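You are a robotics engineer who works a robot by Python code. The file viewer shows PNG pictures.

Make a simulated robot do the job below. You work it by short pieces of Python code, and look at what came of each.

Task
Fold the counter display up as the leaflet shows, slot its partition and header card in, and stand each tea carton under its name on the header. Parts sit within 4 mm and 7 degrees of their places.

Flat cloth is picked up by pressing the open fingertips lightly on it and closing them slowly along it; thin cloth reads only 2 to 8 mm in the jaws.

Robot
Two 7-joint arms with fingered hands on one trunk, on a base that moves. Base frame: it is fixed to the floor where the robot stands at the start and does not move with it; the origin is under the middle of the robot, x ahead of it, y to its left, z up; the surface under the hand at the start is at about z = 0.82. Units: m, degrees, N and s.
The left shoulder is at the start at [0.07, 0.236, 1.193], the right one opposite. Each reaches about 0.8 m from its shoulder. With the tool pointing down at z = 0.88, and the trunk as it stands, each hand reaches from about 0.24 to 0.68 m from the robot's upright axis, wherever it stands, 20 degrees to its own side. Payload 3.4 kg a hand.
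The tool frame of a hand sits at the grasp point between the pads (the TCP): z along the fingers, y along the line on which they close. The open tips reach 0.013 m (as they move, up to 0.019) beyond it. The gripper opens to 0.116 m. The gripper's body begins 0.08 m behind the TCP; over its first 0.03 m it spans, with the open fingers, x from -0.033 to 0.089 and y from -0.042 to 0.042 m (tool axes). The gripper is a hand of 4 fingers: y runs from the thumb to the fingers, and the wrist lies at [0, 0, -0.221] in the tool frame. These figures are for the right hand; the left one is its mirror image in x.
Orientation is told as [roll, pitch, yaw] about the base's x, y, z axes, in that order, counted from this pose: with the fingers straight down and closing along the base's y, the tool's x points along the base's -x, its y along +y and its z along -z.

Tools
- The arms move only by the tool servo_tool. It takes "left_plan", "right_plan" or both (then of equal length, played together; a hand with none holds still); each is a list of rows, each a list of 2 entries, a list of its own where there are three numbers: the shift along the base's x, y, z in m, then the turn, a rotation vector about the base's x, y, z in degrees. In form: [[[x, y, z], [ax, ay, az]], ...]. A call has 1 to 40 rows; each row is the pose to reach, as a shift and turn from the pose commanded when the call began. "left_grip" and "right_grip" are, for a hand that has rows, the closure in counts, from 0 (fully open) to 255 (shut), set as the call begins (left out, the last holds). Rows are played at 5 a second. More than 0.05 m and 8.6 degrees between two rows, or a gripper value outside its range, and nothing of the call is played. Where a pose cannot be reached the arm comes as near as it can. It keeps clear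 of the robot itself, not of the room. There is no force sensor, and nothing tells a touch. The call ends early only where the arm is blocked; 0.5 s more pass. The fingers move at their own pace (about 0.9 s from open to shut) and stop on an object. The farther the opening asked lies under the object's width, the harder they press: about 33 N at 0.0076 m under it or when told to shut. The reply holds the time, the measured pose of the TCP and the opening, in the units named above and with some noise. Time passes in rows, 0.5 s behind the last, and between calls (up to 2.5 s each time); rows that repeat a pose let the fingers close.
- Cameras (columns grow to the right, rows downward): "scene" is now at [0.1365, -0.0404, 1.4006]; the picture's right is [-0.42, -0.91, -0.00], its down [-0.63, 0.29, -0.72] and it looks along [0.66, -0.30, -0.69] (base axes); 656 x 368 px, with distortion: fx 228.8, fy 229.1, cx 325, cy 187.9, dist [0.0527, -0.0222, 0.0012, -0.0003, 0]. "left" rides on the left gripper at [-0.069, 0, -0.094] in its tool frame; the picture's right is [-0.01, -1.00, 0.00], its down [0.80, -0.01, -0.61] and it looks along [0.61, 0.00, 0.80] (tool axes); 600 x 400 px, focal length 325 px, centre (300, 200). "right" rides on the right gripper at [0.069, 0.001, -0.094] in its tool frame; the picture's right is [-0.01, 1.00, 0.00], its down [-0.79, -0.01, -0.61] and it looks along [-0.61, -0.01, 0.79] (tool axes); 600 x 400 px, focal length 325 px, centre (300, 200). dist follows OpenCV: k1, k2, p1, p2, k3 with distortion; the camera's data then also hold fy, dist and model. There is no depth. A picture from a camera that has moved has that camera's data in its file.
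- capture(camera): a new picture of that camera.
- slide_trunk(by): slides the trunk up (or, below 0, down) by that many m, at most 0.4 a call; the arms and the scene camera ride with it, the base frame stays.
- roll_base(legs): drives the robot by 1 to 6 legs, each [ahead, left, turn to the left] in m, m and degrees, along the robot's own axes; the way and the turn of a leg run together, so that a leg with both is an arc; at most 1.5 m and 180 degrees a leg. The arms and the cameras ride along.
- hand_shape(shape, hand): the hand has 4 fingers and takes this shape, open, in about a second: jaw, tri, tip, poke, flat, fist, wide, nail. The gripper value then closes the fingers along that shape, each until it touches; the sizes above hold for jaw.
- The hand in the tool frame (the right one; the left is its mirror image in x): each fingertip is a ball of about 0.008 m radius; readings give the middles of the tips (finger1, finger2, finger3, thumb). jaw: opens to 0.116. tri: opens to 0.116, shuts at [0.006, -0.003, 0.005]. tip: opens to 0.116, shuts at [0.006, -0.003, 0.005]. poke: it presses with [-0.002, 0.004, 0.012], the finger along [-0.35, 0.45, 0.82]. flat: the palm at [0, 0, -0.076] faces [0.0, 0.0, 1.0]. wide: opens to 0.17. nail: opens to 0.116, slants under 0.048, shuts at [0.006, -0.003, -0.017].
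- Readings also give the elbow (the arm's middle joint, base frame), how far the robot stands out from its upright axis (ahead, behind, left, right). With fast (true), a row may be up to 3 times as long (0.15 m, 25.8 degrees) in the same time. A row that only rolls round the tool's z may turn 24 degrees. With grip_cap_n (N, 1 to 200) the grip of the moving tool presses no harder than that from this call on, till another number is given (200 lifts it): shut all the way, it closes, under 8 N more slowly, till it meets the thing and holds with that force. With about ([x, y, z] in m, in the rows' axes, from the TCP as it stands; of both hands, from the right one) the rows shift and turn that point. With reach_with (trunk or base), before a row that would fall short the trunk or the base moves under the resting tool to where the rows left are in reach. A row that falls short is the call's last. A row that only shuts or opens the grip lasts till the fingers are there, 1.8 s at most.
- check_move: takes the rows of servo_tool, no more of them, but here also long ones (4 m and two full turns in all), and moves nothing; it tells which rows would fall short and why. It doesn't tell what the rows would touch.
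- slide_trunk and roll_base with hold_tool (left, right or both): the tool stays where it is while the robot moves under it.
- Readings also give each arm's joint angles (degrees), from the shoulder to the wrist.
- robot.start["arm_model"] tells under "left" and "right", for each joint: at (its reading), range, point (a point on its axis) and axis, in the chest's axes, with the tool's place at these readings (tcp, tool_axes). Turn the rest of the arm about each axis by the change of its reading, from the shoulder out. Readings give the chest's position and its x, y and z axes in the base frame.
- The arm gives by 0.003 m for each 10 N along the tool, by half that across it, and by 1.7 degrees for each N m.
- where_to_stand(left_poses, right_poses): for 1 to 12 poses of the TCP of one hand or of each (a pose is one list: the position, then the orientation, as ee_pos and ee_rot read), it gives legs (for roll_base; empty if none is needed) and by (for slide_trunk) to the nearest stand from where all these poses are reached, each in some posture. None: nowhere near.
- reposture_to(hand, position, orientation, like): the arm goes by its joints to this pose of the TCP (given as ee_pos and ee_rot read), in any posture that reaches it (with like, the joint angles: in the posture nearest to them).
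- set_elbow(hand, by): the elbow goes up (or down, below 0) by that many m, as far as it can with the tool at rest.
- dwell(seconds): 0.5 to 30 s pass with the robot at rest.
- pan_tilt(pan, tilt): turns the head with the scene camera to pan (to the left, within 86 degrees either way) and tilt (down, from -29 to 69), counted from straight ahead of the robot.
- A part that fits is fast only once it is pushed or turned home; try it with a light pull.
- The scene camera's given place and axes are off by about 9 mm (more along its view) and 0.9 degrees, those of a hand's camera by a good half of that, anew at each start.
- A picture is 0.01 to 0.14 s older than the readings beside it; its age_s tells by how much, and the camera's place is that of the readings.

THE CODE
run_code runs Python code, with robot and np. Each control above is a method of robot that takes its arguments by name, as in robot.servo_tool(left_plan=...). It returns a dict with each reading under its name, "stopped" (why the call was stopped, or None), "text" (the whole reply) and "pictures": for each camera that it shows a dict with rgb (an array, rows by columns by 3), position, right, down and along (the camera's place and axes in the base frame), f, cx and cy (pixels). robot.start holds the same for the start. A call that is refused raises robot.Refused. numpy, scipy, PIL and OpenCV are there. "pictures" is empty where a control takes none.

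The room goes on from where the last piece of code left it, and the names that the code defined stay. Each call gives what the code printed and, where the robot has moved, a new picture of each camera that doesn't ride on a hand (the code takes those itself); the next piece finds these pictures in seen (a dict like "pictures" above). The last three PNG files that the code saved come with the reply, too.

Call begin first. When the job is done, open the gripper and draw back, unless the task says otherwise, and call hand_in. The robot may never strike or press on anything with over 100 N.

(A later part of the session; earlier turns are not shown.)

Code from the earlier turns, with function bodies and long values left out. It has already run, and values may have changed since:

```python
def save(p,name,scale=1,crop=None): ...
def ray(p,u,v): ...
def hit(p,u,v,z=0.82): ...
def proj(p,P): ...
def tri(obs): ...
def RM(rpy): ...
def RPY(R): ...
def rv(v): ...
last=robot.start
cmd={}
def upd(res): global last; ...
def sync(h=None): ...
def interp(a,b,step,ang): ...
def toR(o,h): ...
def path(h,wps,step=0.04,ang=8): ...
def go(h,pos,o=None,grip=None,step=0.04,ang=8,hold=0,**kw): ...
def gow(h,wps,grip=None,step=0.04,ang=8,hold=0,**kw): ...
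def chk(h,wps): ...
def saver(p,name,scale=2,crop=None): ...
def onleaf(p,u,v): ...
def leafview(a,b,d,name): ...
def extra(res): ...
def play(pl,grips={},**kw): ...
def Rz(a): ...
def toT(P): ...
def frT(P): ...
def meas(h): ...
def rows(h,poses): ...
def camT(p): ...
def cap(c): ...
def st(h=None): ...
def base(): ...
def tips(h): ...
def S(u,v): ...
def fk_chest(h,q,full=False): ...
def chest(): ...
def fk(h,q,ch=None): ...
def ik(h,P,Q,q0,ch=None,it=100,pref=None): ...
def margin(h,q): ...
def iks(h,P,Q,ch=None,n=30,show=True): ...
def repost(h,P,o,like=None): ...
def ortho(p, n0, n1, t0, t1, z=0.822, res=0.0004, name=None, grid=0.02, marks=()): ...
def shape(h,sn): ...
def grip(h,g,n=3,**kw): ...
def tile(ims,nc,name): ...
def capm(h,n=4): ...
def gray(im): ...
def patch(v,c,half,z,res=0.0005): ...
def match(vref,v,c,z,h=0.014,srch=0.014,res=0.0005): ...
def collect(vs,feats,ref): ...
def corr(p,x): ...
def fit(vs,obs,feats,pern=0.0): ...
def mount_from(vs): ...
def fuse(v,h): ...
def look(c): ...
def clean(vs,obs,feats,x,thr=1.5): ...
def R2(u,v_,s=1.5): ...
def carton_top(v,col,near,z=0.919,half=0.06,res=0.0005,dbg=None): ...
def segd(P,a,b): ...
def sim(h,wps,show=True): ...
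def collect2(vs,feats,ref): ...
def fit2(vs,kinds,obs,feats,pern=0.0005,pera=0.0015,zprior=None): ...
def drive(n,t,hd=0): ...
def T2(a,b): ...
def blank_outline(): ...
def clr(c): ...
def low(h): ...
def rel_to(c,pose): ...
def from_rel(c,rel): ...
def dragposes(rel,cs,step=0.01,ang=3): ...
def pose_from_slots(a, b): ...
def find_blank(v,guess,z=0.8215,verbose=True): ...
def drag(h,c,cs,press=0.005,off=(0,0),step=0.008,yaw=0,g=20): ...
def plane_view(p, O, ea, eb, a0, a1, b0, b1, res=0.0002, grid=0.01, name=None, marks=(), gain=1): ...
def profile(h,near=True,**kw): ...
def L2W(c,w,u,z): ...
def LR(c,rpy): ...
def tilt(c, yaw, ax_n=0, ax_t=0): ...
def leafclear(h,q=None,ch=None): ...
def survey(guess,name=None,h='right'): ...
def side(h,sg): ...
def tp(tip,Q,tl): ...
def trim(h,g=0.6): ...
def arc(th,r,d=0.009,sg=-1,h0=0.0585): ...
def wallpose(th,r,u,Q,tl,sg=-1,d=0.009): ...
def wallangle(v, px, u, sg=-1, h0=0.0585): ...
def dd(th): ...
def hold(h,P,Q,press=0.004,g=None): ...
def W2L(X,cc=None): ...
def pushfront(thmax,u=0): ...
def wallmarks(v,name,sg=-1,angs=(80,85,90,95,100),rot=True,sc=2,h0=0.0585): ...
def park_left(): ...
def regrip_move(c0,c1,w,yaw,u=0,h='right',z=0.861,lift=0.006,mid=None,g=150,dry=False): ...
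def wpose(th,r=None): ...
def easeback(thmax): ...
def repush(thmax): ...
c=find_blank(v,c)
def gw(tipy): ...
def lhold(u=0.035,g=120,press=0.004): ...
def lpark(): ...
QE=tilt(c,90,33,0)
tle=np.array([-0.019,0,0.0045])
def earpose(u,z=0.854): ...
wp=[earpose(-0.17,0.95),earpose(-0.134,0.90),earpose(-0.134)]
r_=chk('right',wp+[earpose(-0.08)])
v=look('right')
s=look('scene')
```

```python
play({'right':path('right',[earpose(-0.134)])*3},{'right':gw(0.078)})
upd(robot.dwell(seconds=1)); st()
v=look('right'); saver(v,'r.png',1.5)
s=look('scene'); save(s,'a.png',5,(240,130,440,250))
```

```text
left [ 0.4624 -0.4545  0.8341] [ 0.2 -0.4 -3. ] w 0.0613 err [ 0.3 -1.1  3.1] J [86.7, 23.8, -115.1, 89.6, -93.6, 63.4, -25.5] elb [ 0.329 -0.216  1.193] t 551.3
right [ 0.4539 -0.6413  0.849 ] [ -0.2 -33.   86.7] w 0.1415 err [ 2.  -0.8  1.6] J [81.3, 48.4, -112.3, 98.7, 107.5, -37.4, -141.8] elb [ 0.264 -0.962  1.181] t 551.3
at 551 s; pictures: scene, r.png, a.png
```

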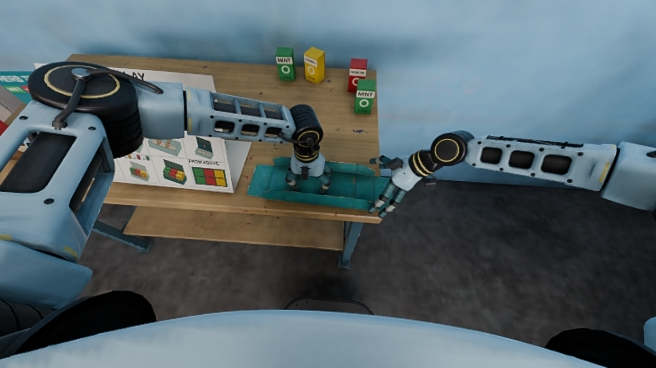

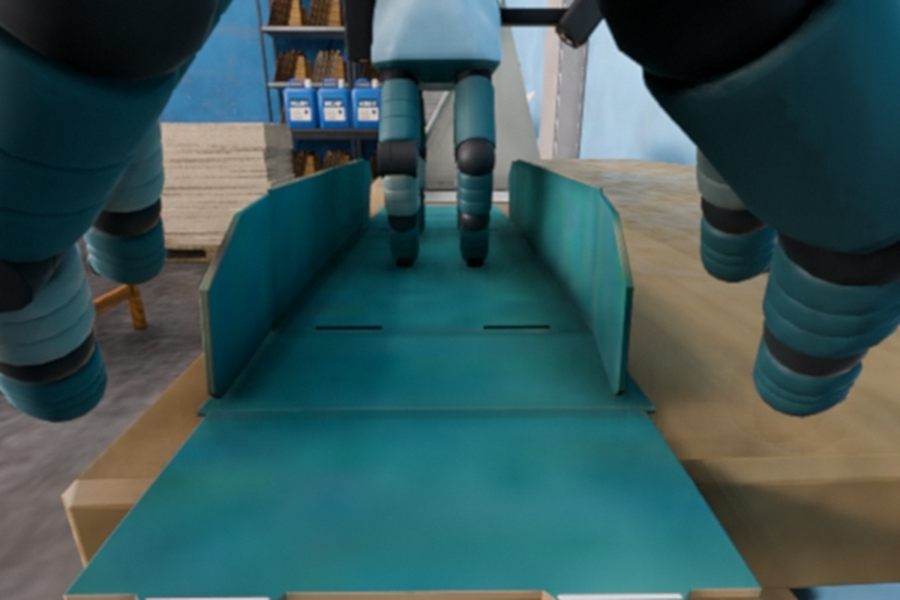

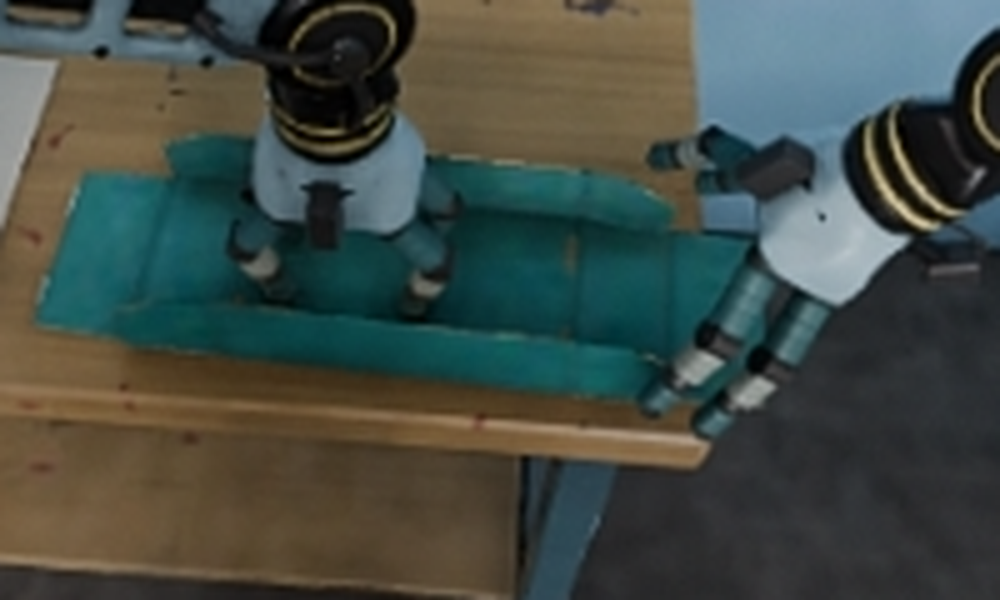

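```python
p0,Q0=cmd['left']; go('left',p0+[0,0,0.085],step=0.025)
QL=tilt(c,90,0,0); PL=L2W(c,0.0,0.005,0.835)
ok,cl=sim('left',[(PL+[0,0,0.085],QL),(PL,QL)]); assert ok and cl>0.02
go('left',PL+[0,0,0.085],QL,grip=160); hold('left',PL,QL,0.004)
v=look('right'); saver(v,'r.png',1.5)
grip('left',132); st('left')
v=look('right'); saver(v,'r2.png',1.5)
l=look('left'); save(l,'l.png',1.5)
```

```text
ok True margin 32 {'fore': 0.15, 'upper': 0.192, 'hand': 0.167, 'cam': 0.141, 'fing': 0.109} q [  86.   18. -115.   86.  -92.   64.   66.]
left [ 0.4596 -0.4845  0.8361] [ 0.  -0.1 86.8] w 0.0445 err [-0.8 -1.1  5.1] J [87.7, 18.5, -115.5, 87.1, -91.2, 63.7, 66.3] elb [ 0.337 -0.24   1.19 ] t 559.2
left [ 0.46   -0.4836  0.8353] [-0.2 -0.4 86.9] w 0.0421 err [-0.4 -0.3  4.3] J [87.7, 18.4, -115.7, 87.2, -91.5, 63.7, 66.6] elb [ 0.337 -0.24   1.19 ] t 560.9
at 561 s; pictures: scene, r.png, r2.png, l.png
```

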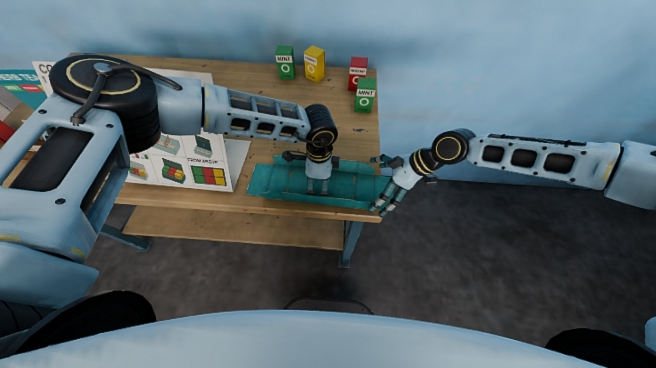

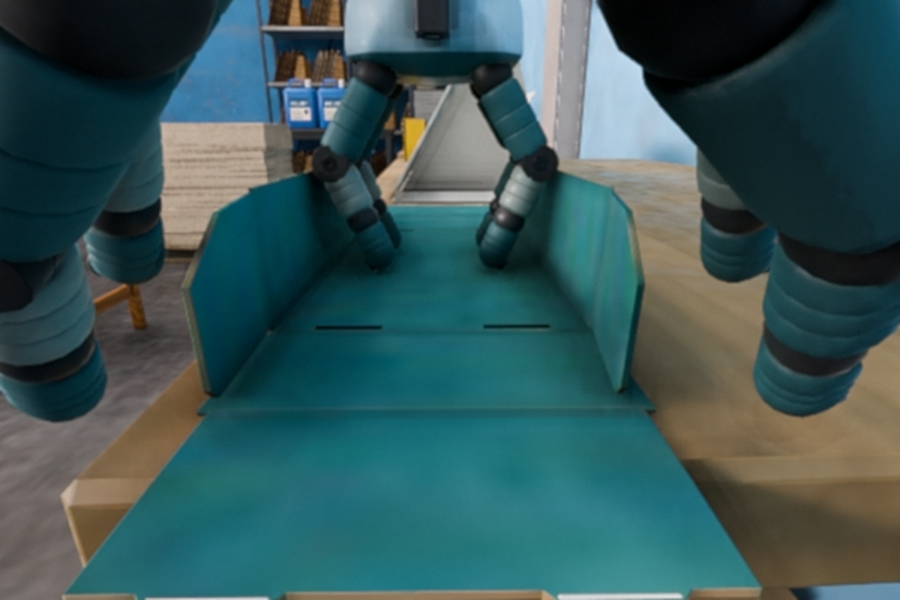

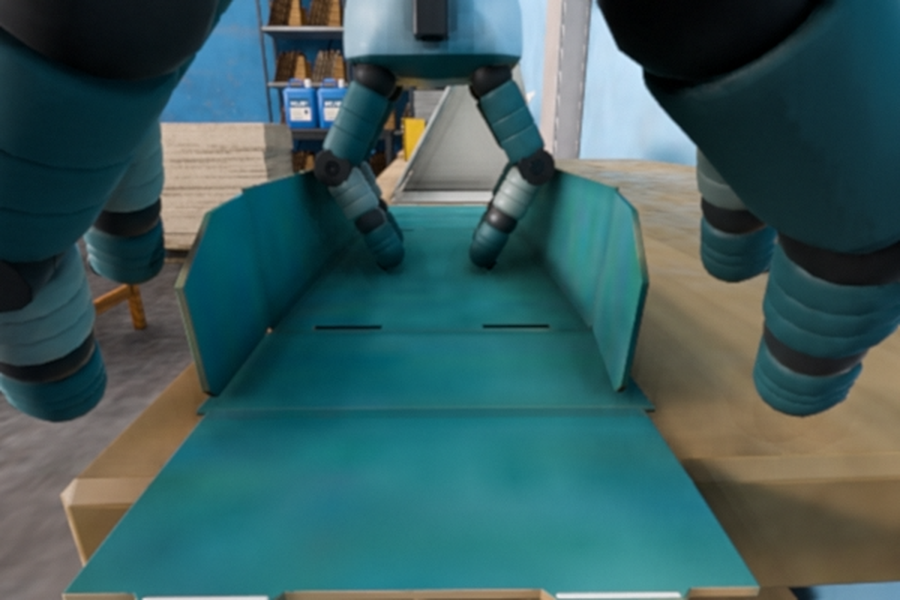

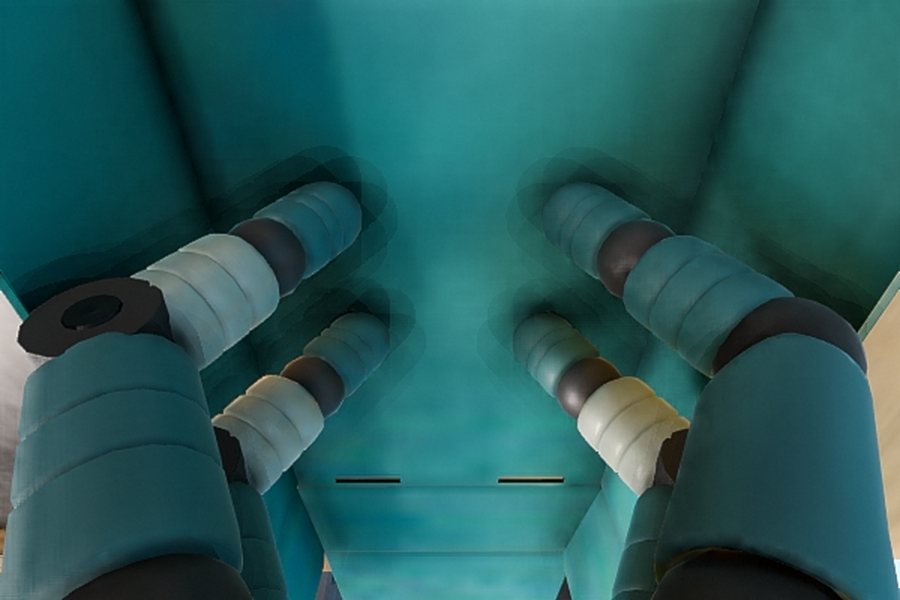

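```python
def earpose(u,z=0.8535): return tp(L2W(c,0,u,z),QE,tle)
trim('right')
for y,u in ((0.060,-0.137),(0.048,-0.136),(0.038,-0.132),(0.030,-0.124)):
    play({'right':path('right',[earpose(u)])*2},{'right':gw(y)})
st(); print([np.round(W2L(t),4) for t in tips('right')])
v=look('right'); saver(v,'r.png',1.5)
s=look('scene'); save(s,'a.png',5,(240,130,440,250))
```

```text
left [ 0.4607 -0.4834  0.8355] [-0.1 -0.4 86.8] w 0.0501 err [ 0.2 -0.1  4.5] J [87.7, 18.4, -115.6, 87.1, -91.2, 63.8, 66.4] elb [ 0.334 -0.24   1.192] t 565.0
right [ 0.4529 -0.6302  0.8471] [  0.  -32.9  86.8] w 0.0725 err [0.5 0.3 0.2] J [81.8, 47.2, -112.2, 99.2, 106.3, -37.4, -139.2] elb [ 0.27  -0.958  1.177] t 565.0
[array([-0.0376, -0.155 ,  0.8319]), array([-0.0384, -0.1228,  0.8528]), array([ 0.0396, -0.1228,  0.8509]), array([ 0.0434, -0.1535,  0.8323])]
at 566 s; pictures: scene, r.png, a.png
```

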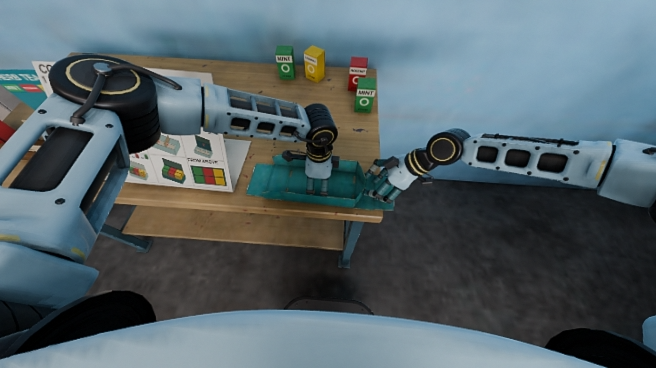

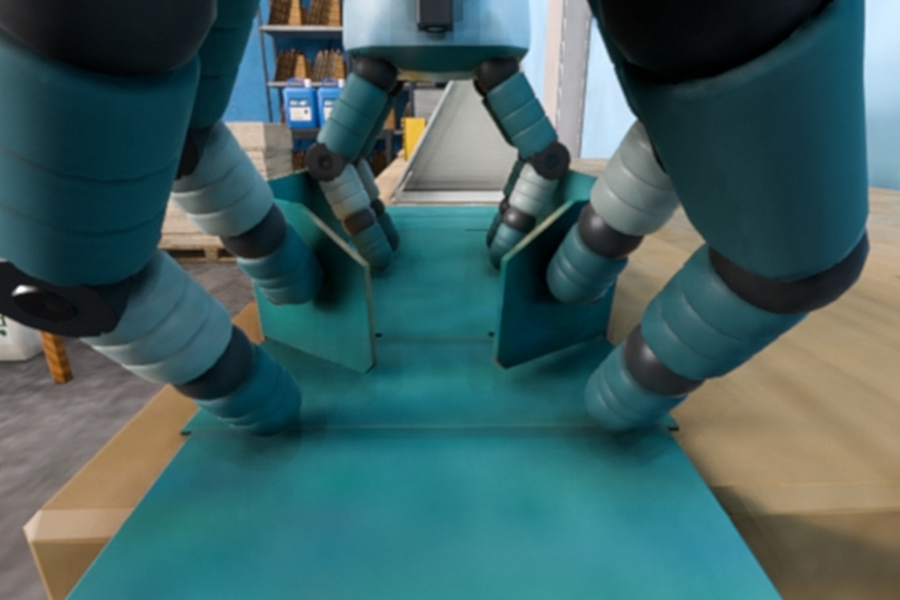

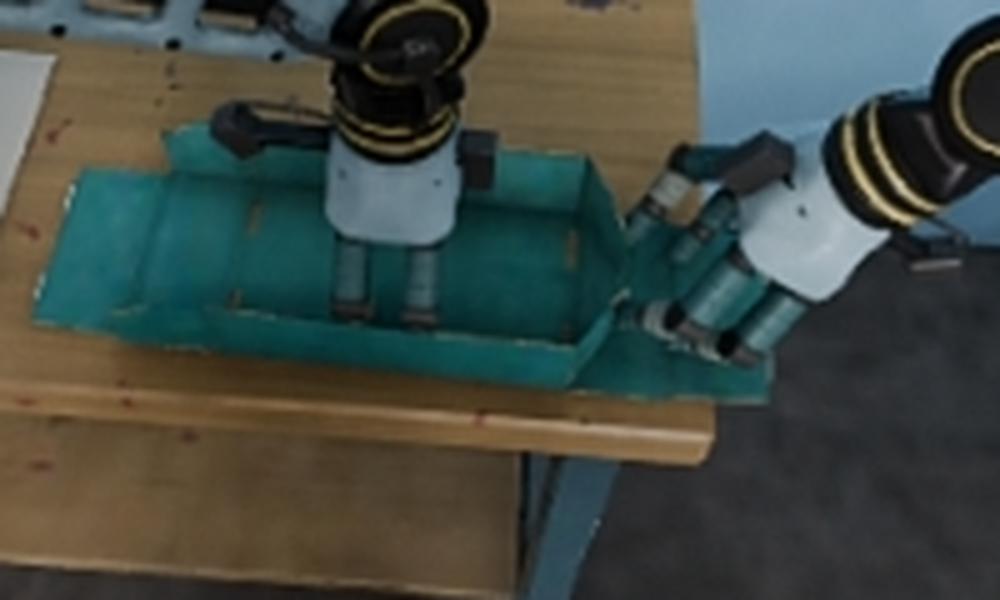

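```python
def earpose(u,z=0.856): return tp(L2W(c,0,u,z),QE,tle)
play({'right':path('right',[earpose(-0.120)])*3},{'right':gw(0.026)},grip_cap_n=30)
print([np.round(W2L(t),4) for t in tips('right')])
play({'right':path('right',[earpose(-0.100)],0.004)}); print([np.round(W2L(t),4) for t in tips('right')])
v=look('right'); saver(v,'r.png',1.5)
l=look('left'); save(l,'l.png',1.5)
s=look('scene'); save(s,'a.png',5,(240,130,440,250))
```

```text
[array([-0.0249, -0.1509,  0.8366]), array([-0.0328, -0.119 ,  0.8566]), array([ 0.0334, -0.1185,  0.8549]), array([ 0.0262, -0.1503,  0.8361])]
[array([-0.0248, -0.1319,  0.8353]), array([-0.0245, -0.1005,  0.8555]), array([ 0.0244, -0.1005,  0.8545]), array([ 0.0263, -0.1312,  0.8347])]
at 569 s; pictures: scene, r.png, l.png, a.png
```

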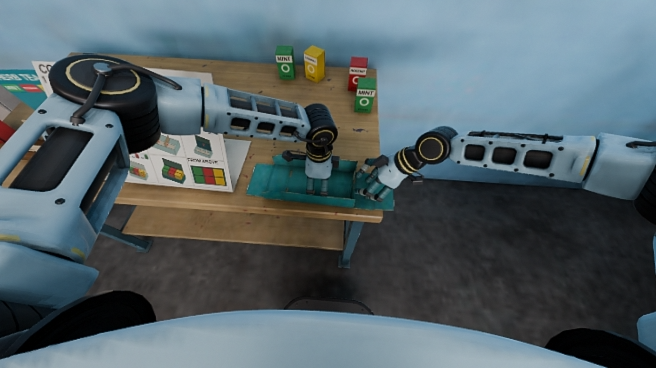

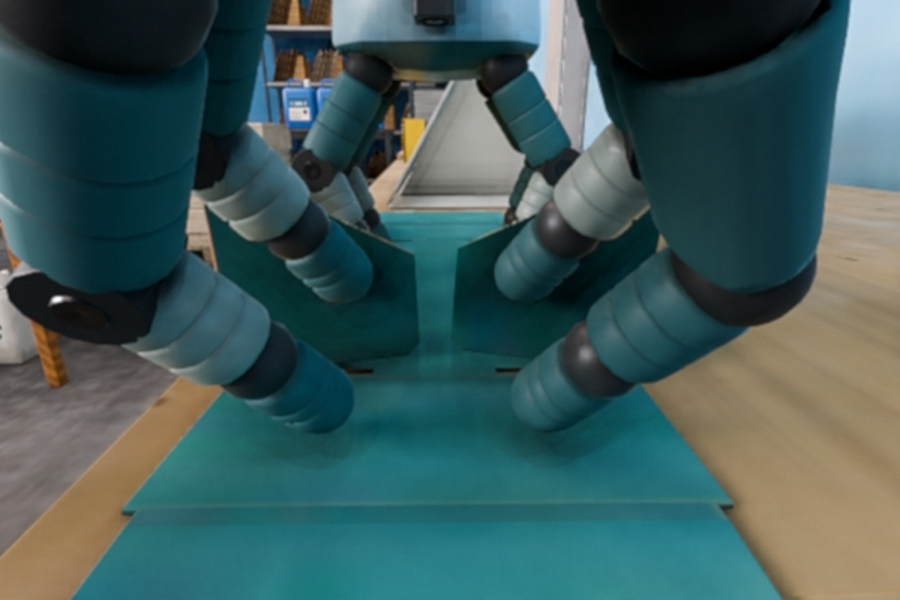

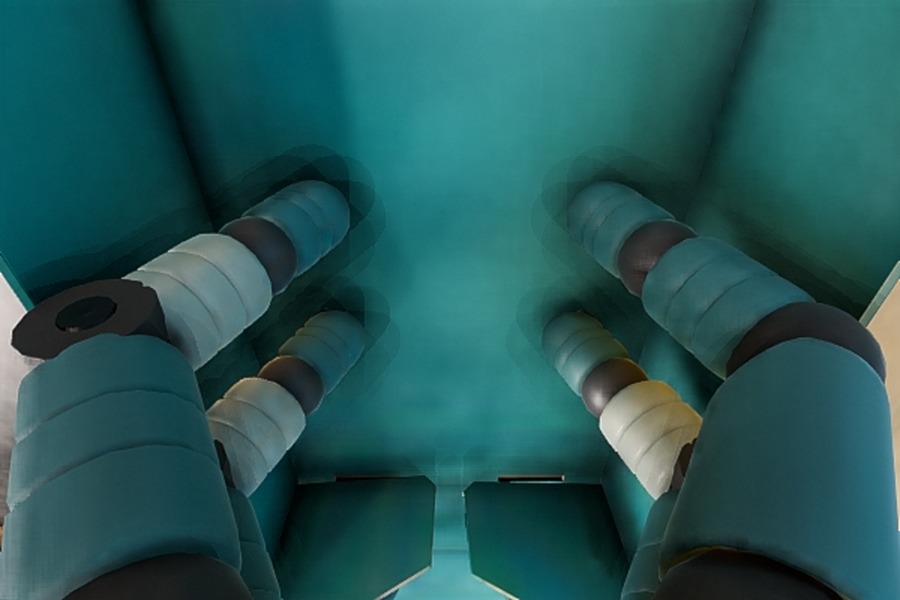

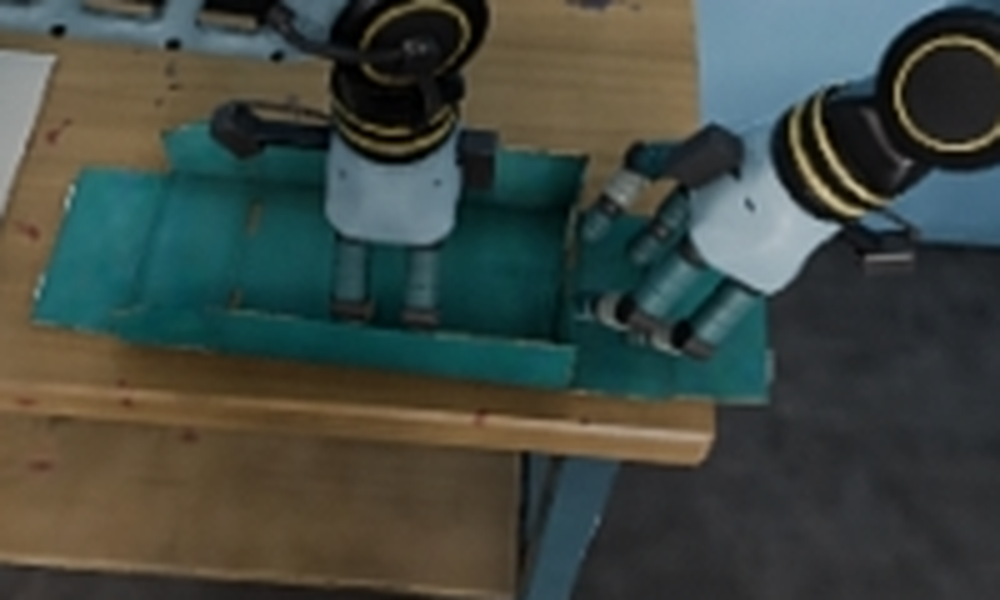

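```python
play({'right':path('right',[earpose(-0.077,0.8545)],0.004)+[earpose(-0.077,0.8545)]*4}); print([np.round(W2L(t),4) for t in tips('right')])
v=look('right'); saver(v,'r.png',1.5)
l=look('left'); save(l,'l.png',1.5)
play({'right':path('right',[earpose(-0.135)],0.008)})
upd(robot.dwell(seconds=1))
l=look('left'); ortho(l,c[0]-0.08,c[0]+0.08,c[1]-0.14,c[1]-0.03,res=0.0002,name='o.png',grid=0.01,marks=[L2W(c,w,-0.098,0) for w in (-0.0585,-0.005,0.005,0.0585)])
```

```text
[array([-0.0253, -0.1076,  0.8347]), array([-0.0266, -0.0772,  0.8553]), array([ 0.0258, -0.0771,  0.8556]), array([ 0.0258, -0.107 ,  0.8342])]
at 574 s; pictures: scene, r.png, l.png, o.png
```

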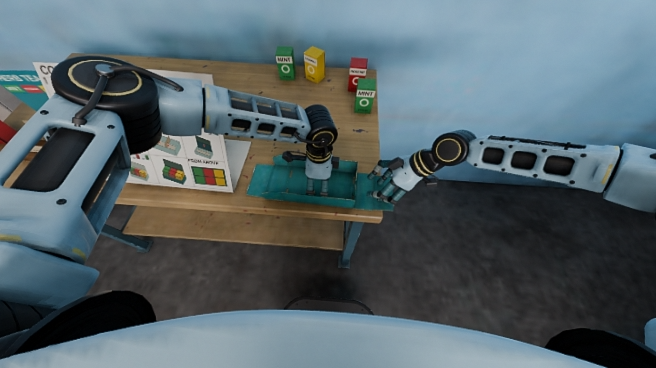

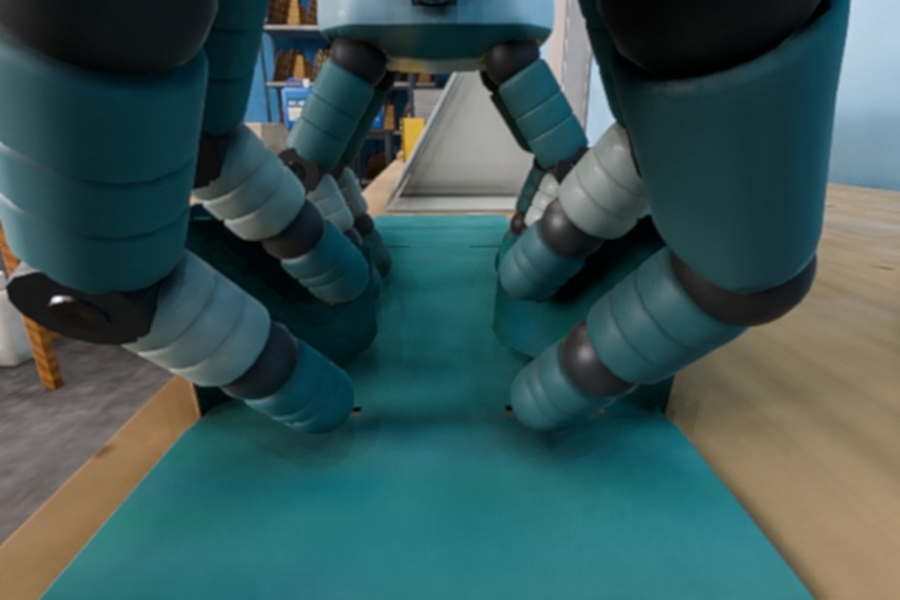

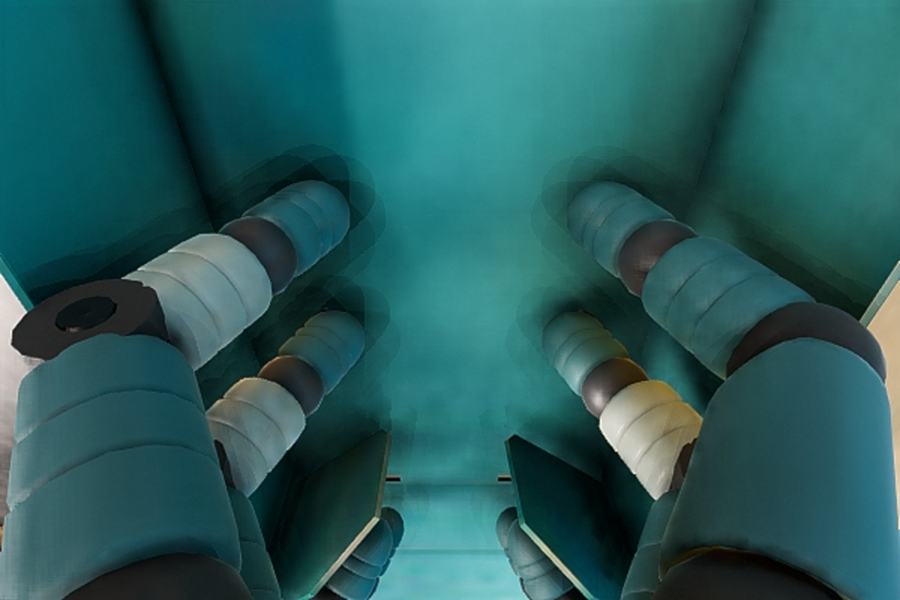

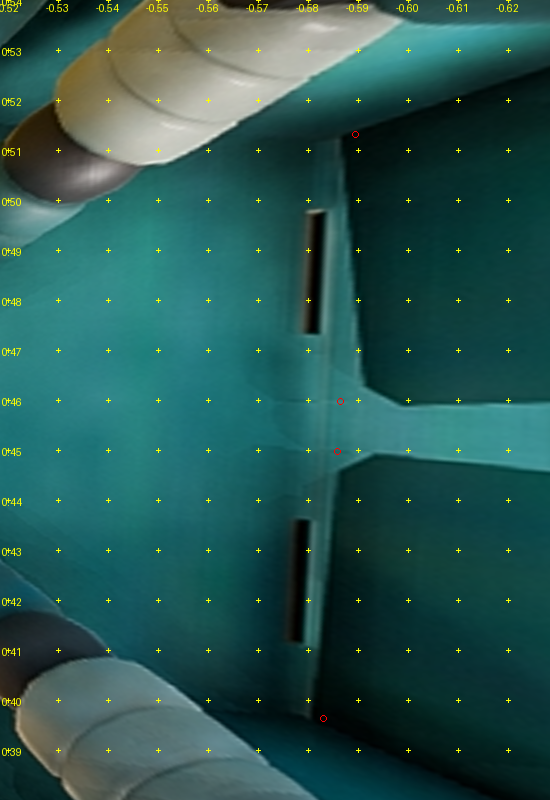

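```python
gow('right',[earpose(-0.16,0.90),([0.42,-0.68,1.0],[0,0,90])])
p0,Q0=cmd['left']; go('left',p0+[0,0,0.006],step=0.004); grip('left',190)
lpark()
shape('right','jaw')
c,v=survey(c,'o.png')
regrip_move(c,np.array([0.485,-0.492,-180]),-0.059,90,mid=[np.array([0.50,-0.50,-20]),np.array([0.50,-0.50,-160])])
c,v=survey(np.array([0.485,-0.492,0]),'o2.png')
```

```text
blank [ 0.4602 -0.4865] -2.66 slots 4 scale 0.9969
ok False margin 3 {'fore': 0.155, 'upper': 0.425, 'hand': 0.148, 'cam': 0.139, 'fing': 0.098} q [ 75. -10. -90.  37.  79. -79.  48.]
not run
blank [ 0.4594 -0.4864] -2.78 slots 4 scale 0.9959
at 590 s; pictures: scene, o.png, o2.png
```

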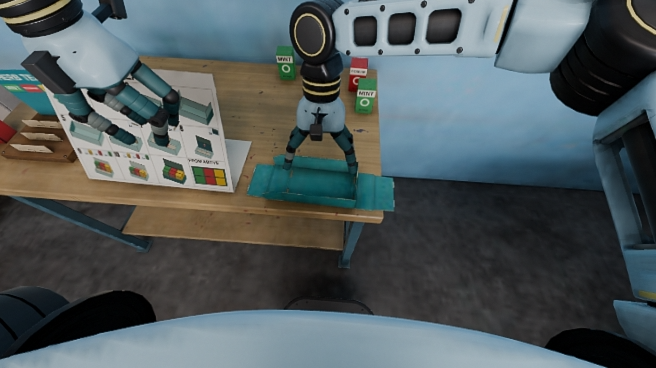

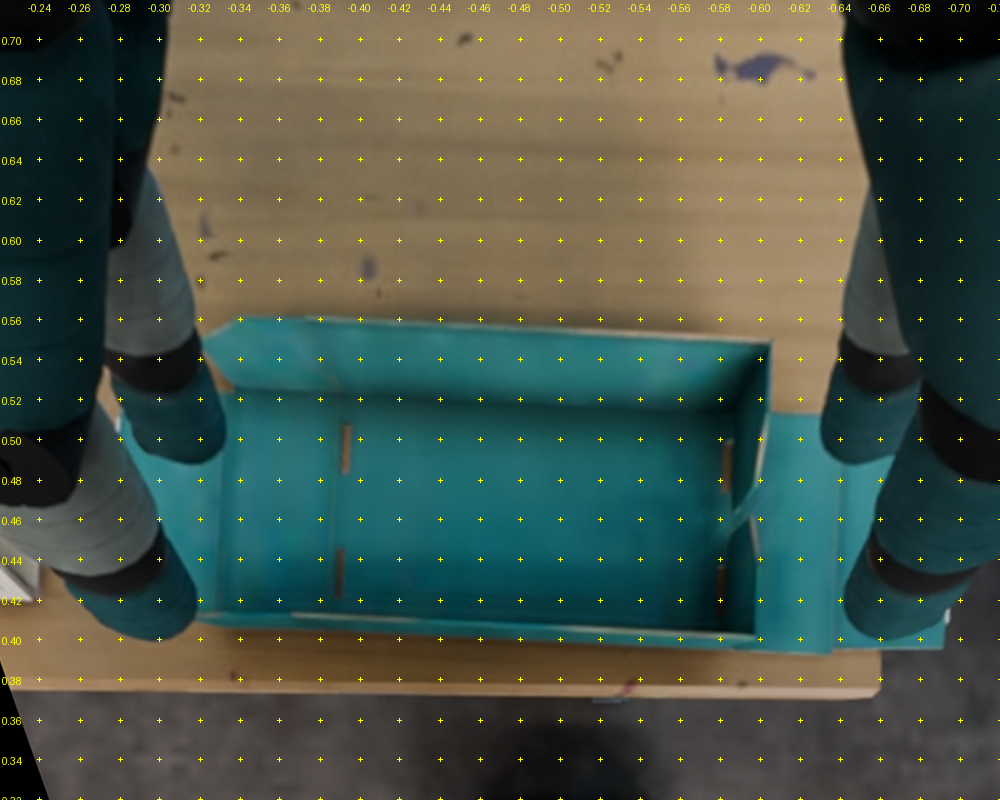

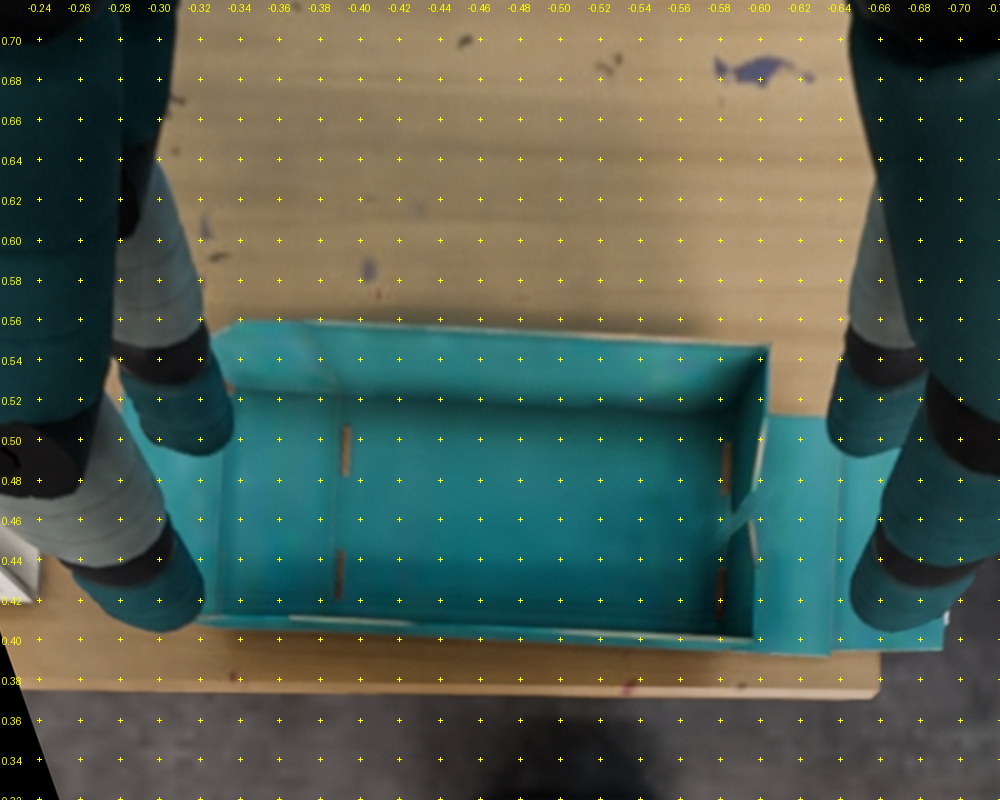

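```python
drive(0.05,-0.52)
regrip_move(c,np.array([0.485,-0.492,-180]),-0.059,90,mid=[np.array([0.49,-0.50,-20]),np.array([0.49,-0.50,-160])])
c,v=survey(np.array([0.485,-0.492,0]),'o2.png')
```

```text
base (array([ 0.0502, -0.5212]), -0.10000000000000142, 1.2191)
ok True margin 16 {'fore': 0.157, 'upper': 0.445, 'hand': 0.148, 'cam': 0.138, 'fing': 0.097} q [  94.   -2. -123.   66.  109.  -62.   62.]
right [ 0.3998 -0.4829  0.8596] [ 0.1  0.3 87.4] w 0.0011 err [-0.7  0.6 -1.4] J [95.1, 3.7, -119.2, 100.5, 89.9, -60.9, -82.1] elb [ 0.393 -0.75   1.232] t 600.3
[[0.0189, 0.0078, 0.0034], [-0.0184, 0.0068, 0.0024], [-0.0197, -0.0067, 0.0041], [0.0195, -0.0039, 0.0027]]
right [ 0.5418 -0.4923  0.8606] [ -0.3  -0.3 -90. ] w 0.0 err [-2.2 -0.3 -0.4] J [89.4, -0.4, -116.2, 65.6, 101.0, -66.2, 63.6] elb [ 0.394 -0.734  1.201] t 607.7
blank [ 0.485  -0.4892] -2.59 slots 4 scale 0.9966
at 614 s; pictures: scene, o2.png
```

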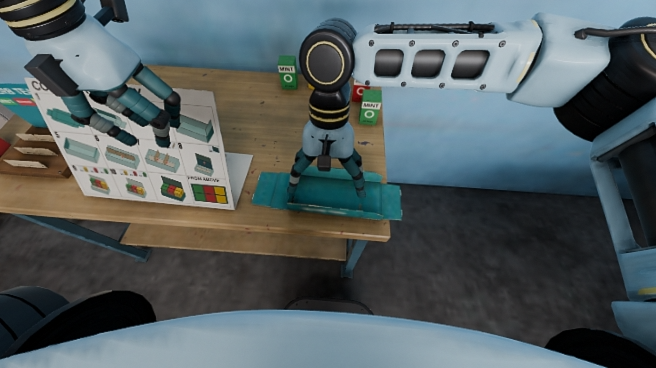

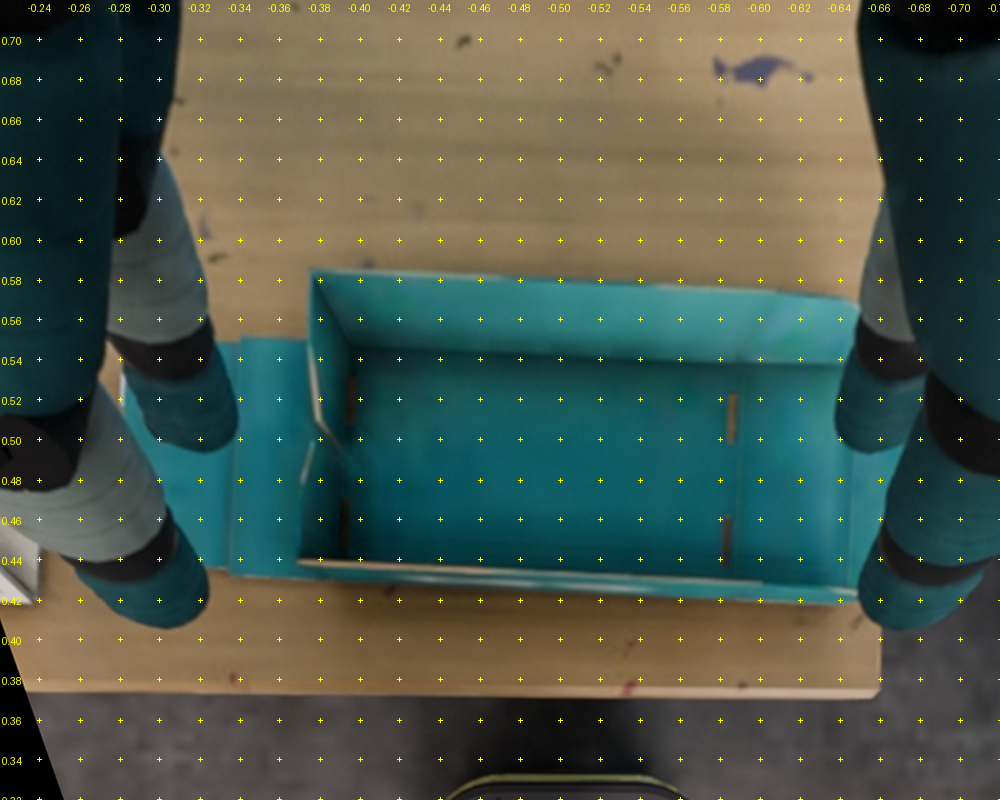

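```python
go('right',[0.42,-0.70,1.0],[0,0,90]); shape('right','wide')
def lbrace(u=0.005,g=150,press=0.004):
    QL=tilt(c,90,0,0); PL=L2W(c,0.0,u,0.835)
    ok,cl=sim('left',[([0.43,-0.42,1.09],tilt(c,45)),(PL+[0,0,0.1],QL),(PL,QL)]); assert ok and cl>0.02
    gow('left',[([0.43,-0.42,1.09],tilt(c,45)),(PL+[0,0,0.11],QL)],grip=g); hold('left',PL,QL,press)
lbrace()
QE=tilt(c,90,33,0)
grip('right',gw(0.080),grip_cap_n=30)
wp=[earpose(-0.17,0.95),earpose(-0.137,0.90),earpose(-0.137,0.855)]
ok,cl=sim('right',wp); assert ok
gow('right',wp[:2]); trim('right'); gow('right',[wp[2]+(0.02,)]); trim('right'); st('right')
v=look('right'); saver(v,'r0.png',1.5)
for y,u in ((0.062,-0.137),(0.050,-0.136),(0.040,-0.132),(0.031,-0.125)):
    play({'right':path('right',[earpose(u,0.8555)])*2},{'right':gw(y)})
st(); print([np.round(W2L(t),4) for t in tips('right')])
v=look('right'); saver(v,'r.png',1.5)
```

```text
ok True margin 9 {'fore': 0.118, 'upper': 0.148, 'hand': 0.154, 'cam': 0.135, 'fing': 0.14} q [  89.   16. -117.   91.  -92.   63.   73.]
left [ 0.4845 -0.4844  0.8355] [ 0.   0.2 87.4] w 0.0479 err [-0.7 -0.3  4.5] J [87.0, 17.1, -116.2, 90.8, -93.6, 62.8, 72.8] elb [ 0.389 -0.231  1.195] t 625.4
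ok True margin 18 {'fore': 0.46, 'upper': 0.632, 'hand': 0.39, 'cam': 0.494, 'fing': 0.37} q [  71.   56. -101.  104.  100.  -42. -141.]
right [ 0.477  -0.6448  0.8484] [ -0.1 -33.   87.5] w 0.1451 err [-0.4 -0.2 -0. ] J [71.0, 56.2, -100.8, 104.8, 98.6, -42.4, -140.3] elb [ 0.284 -0.97   1.158] t 630.8
left [ 0.4841 -0.4845  0.8357] [ 0.3  0.1 87.3] w 0.0481 err [-1.1 -0.4  4.7] J [87.3, 17.2, -116.0, 91.0, -93.2, 63.2, 72.7] elb [ 0.385 -0.229  1.193] t 635.7
right [ 0.4787 -0.6319  0.8493] [ -0.  -33.   87.4] w 0.0409 err [0.1 0.5 0.4] J [71.2, 54.4, -100.8, 104.8, 97.2, -42.3, -137.7] elb [ 0.29  -0.964  1.159] t 635.7
[array([-0.0265, -0.1564,  0.8353]), array([-0.0259, -0.125 ,  0.8556]), array([ 0.026 , -0.1242,  0.8563]), array([ 0.0289, -0.1564,  0.8358])]
at 636 s; pictures: scene, r0.png, r.png
```

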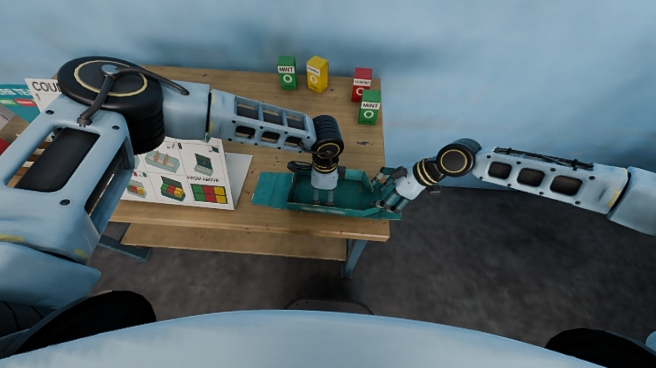

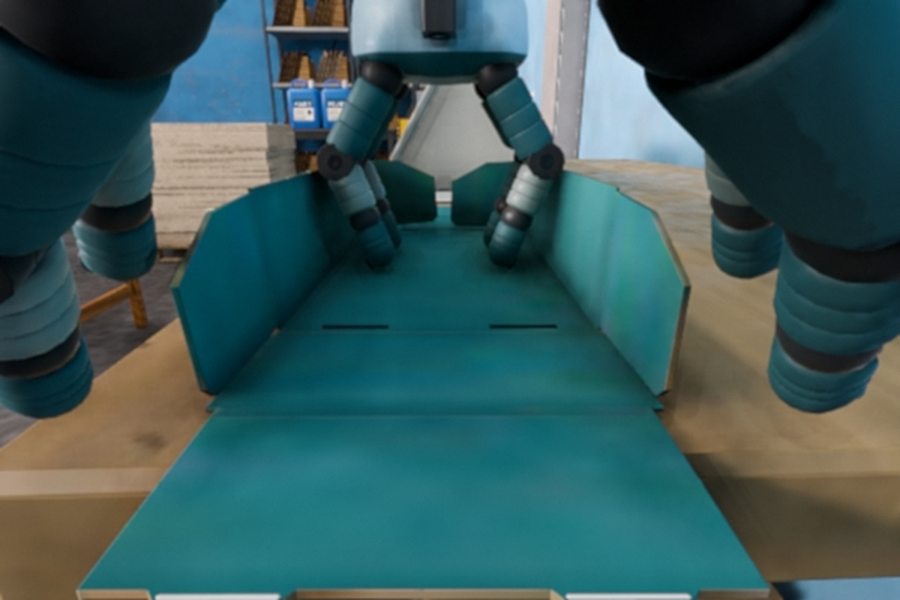

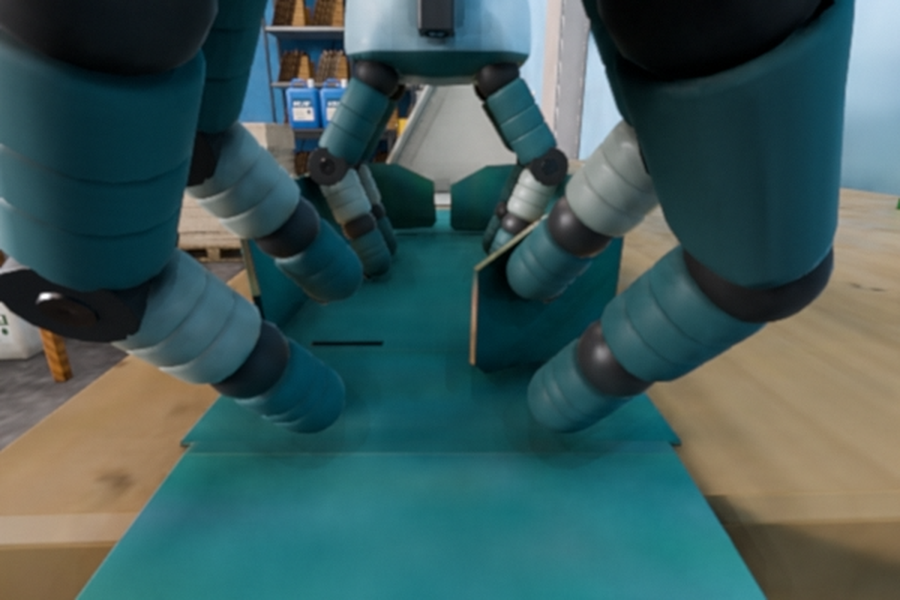

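```python
s=look('scene'); save(s,'a.png',5,(240,140,440,260))
gow('right',[earpose(-0.165,0.875)+(0.01,),earpose(-0.18,0.90)])
grip('right',gw(0.080))
v=look('right'); saver(v,'r.png',1.5)
go('right',L2W(c,0,-0.17,0.95),tilt(c,90,0,0)); v=look('right'); c1=find_blank(v,c); saver(v,'r2.png',1.5); st()
```

```text
blank [ 0.487  -0.4901] -2.94 slots 2 scale 1.0295
left [ 0.4841 -0.4846  0.8357] [-0.2  0.1 87.4] w 0.0478 err [-1.1 -0.5  4.7] J [87.2, 17.0, -116.3, 91.1, -93.7, 62.9, 73.2] elb [ 0.389 -0.229  1.2  ] t 641.4
right [ 0.477  -0.6597  0.9488] [-0.3 -0.1 87.3] w 0.1418 err [-0.3 -0.7 -1.2] J [90.8, 43.8, -100.0, 112.0, 86.6, -80.9, -109.0] elb [ 0.333 -0.926  1.219] t 641.4
at 641 s; pictures: scene, a.png, r.png, r2.png
```

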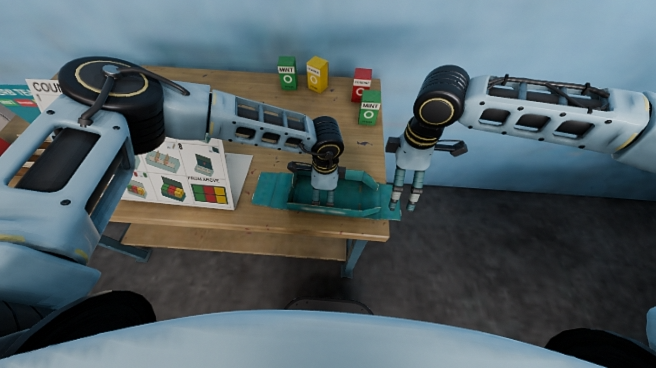

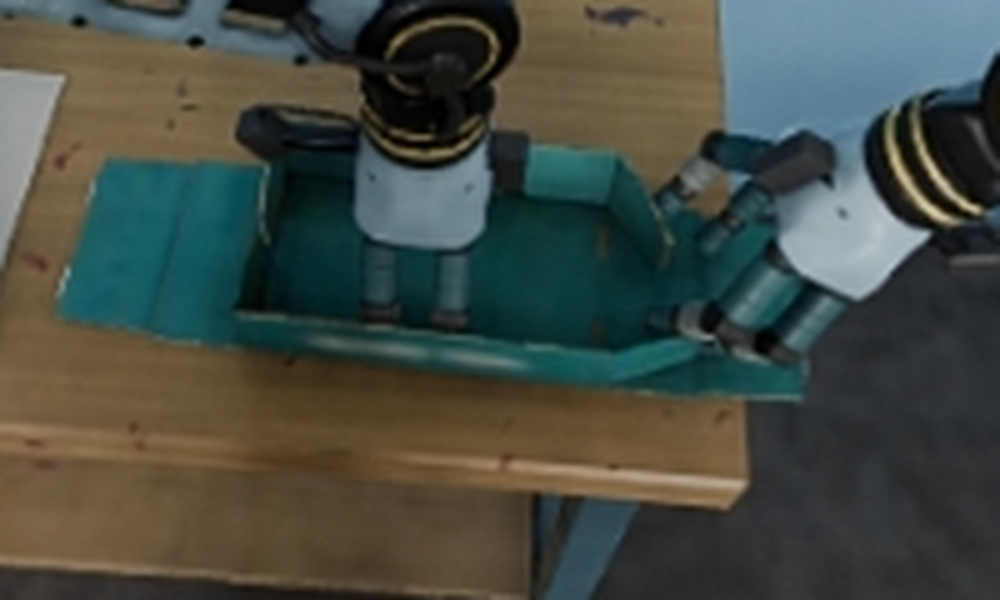

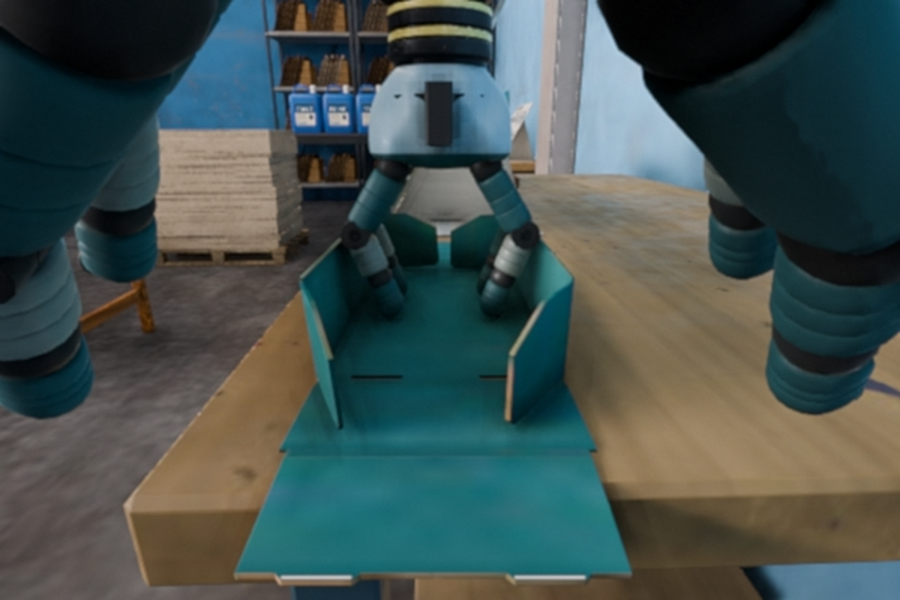

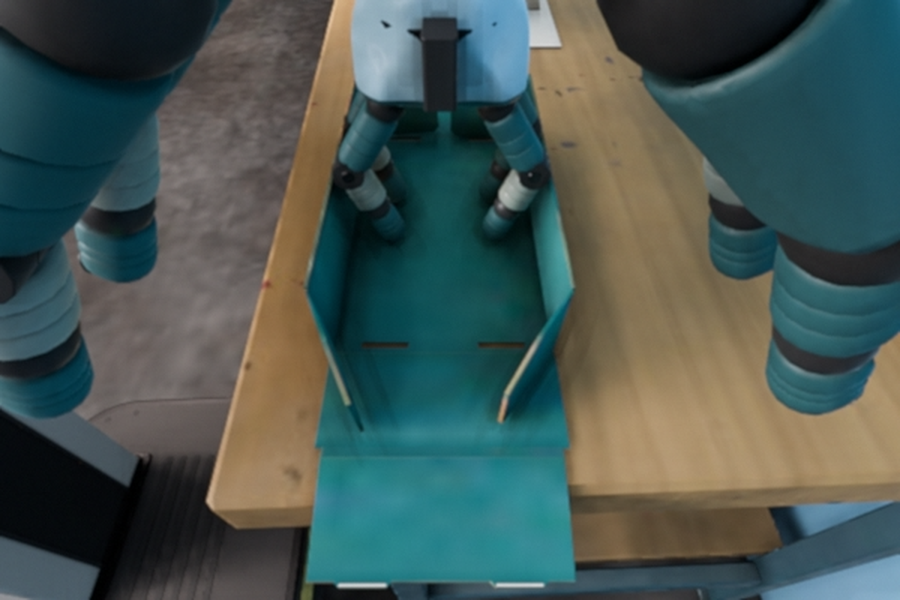

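```python
def earpose2(u,z,tl_=24): return tp(L2W(c,0,u,z),tilt(c,90,tl_,0),tle)
grip('right',gw(0.066))
gow('right',[earpose2(-0.134,0.89)]); trim('right'); gow('right',[earpose2(-0.133,0.8495)+(0.015,)]); trim('right',0.4)
for y,u in ((0.052,-0.133),(0.042,-0.130),(0.034,-0.124),(0.028,-0.117)):
    play({'right':path('right',[earpose2(u,0.8495)])*2},{'right':gw(y)})
    print([np.round(W2L(t),3) for t in tips('right')[1:3]])
v=look('right'); saver(v,'r.png',1.5)
```

```text
[array([-0.041, -0.133,  0.848]), array([ 0.038, -0.133,  0.847])]
[array([-0.038, -0.129,  0.85 ]), array([ 0.036, -0.129,  0.849])]
[array([-0.026, -0.124,  0.849]), array([ 0.029, -0.125,  0.849])]
[array([-0.024, -0.116,  0.85 ]), array([ 0.026, -0.116,  0.851])]
at 650 s; pictures: scene, r.png
```

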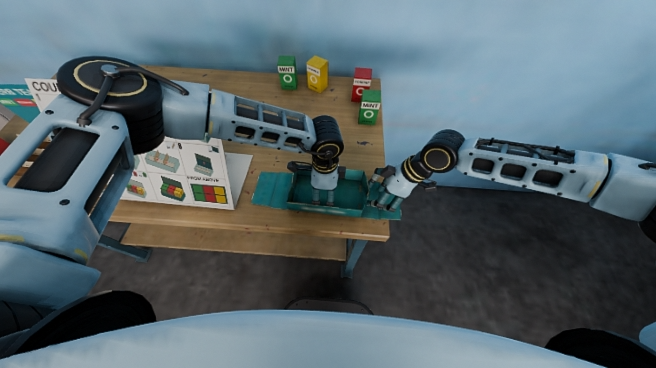

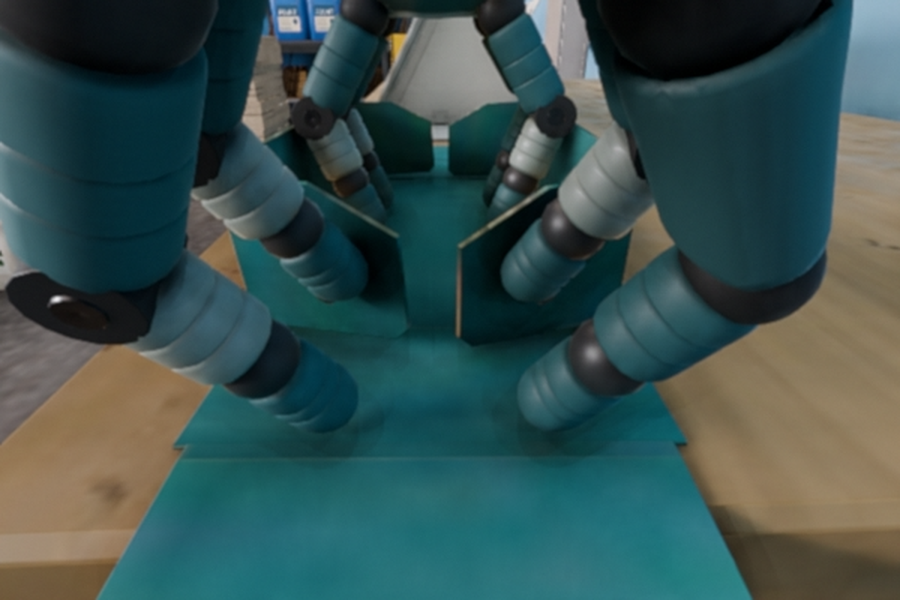

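```python
ps=path('right',[earpose2(-0.10,0.852,29),earpose2(-0.078,0.8535,33)],0.004); ps+=[ps[-1]]*4
play({'right':ps}); print([np.round(W2L(t),4) for t in tips('right')])
l=look('left'); save(l,'l.png',1.5)
play({'right':path('right',[earpose(-0.135)],0.008)})
gow('right',[earpose(-0.17,0.90)]); grip('right',gw(0.08))
go('right',L2W(c,0,-0.15,0.95),tilt(c,90,0,0)); v=look('right'); saver(v,'r2.png',1.5); st()
```

```text
[array([-0.0278, -0.1081,  0.8308]), array([-0.0279, -0.077 ,  0.8521]), array([ 0.0284, -0.0764,  0.8527]), array([ 0.0276, -0.1077,  0.832 ])]
left [ 0.4849 -0.4845  0.8353] [-0.4  0.1 87.3] w 0.0468 err [-0.3 -0.3  4.3] J [87.1, 17.1, -116.4, 91.1, -94.1, 62.6, 73.3] elb [ 0.388 -0.229  1.199] t 660.8
right [ 0.4775 -0.6388  0.9493] [-0.2  0.  87.3] w 0.1438 err [-0.7  0.2 -0.7] J [89.8, 39.7, -99.1, 109.8, 86.5, -81.4, -107.0] elb [ 0.35  -0.91   1.219] t 660.8
at 661 s; pictures: scene, l.png, r2.png
```

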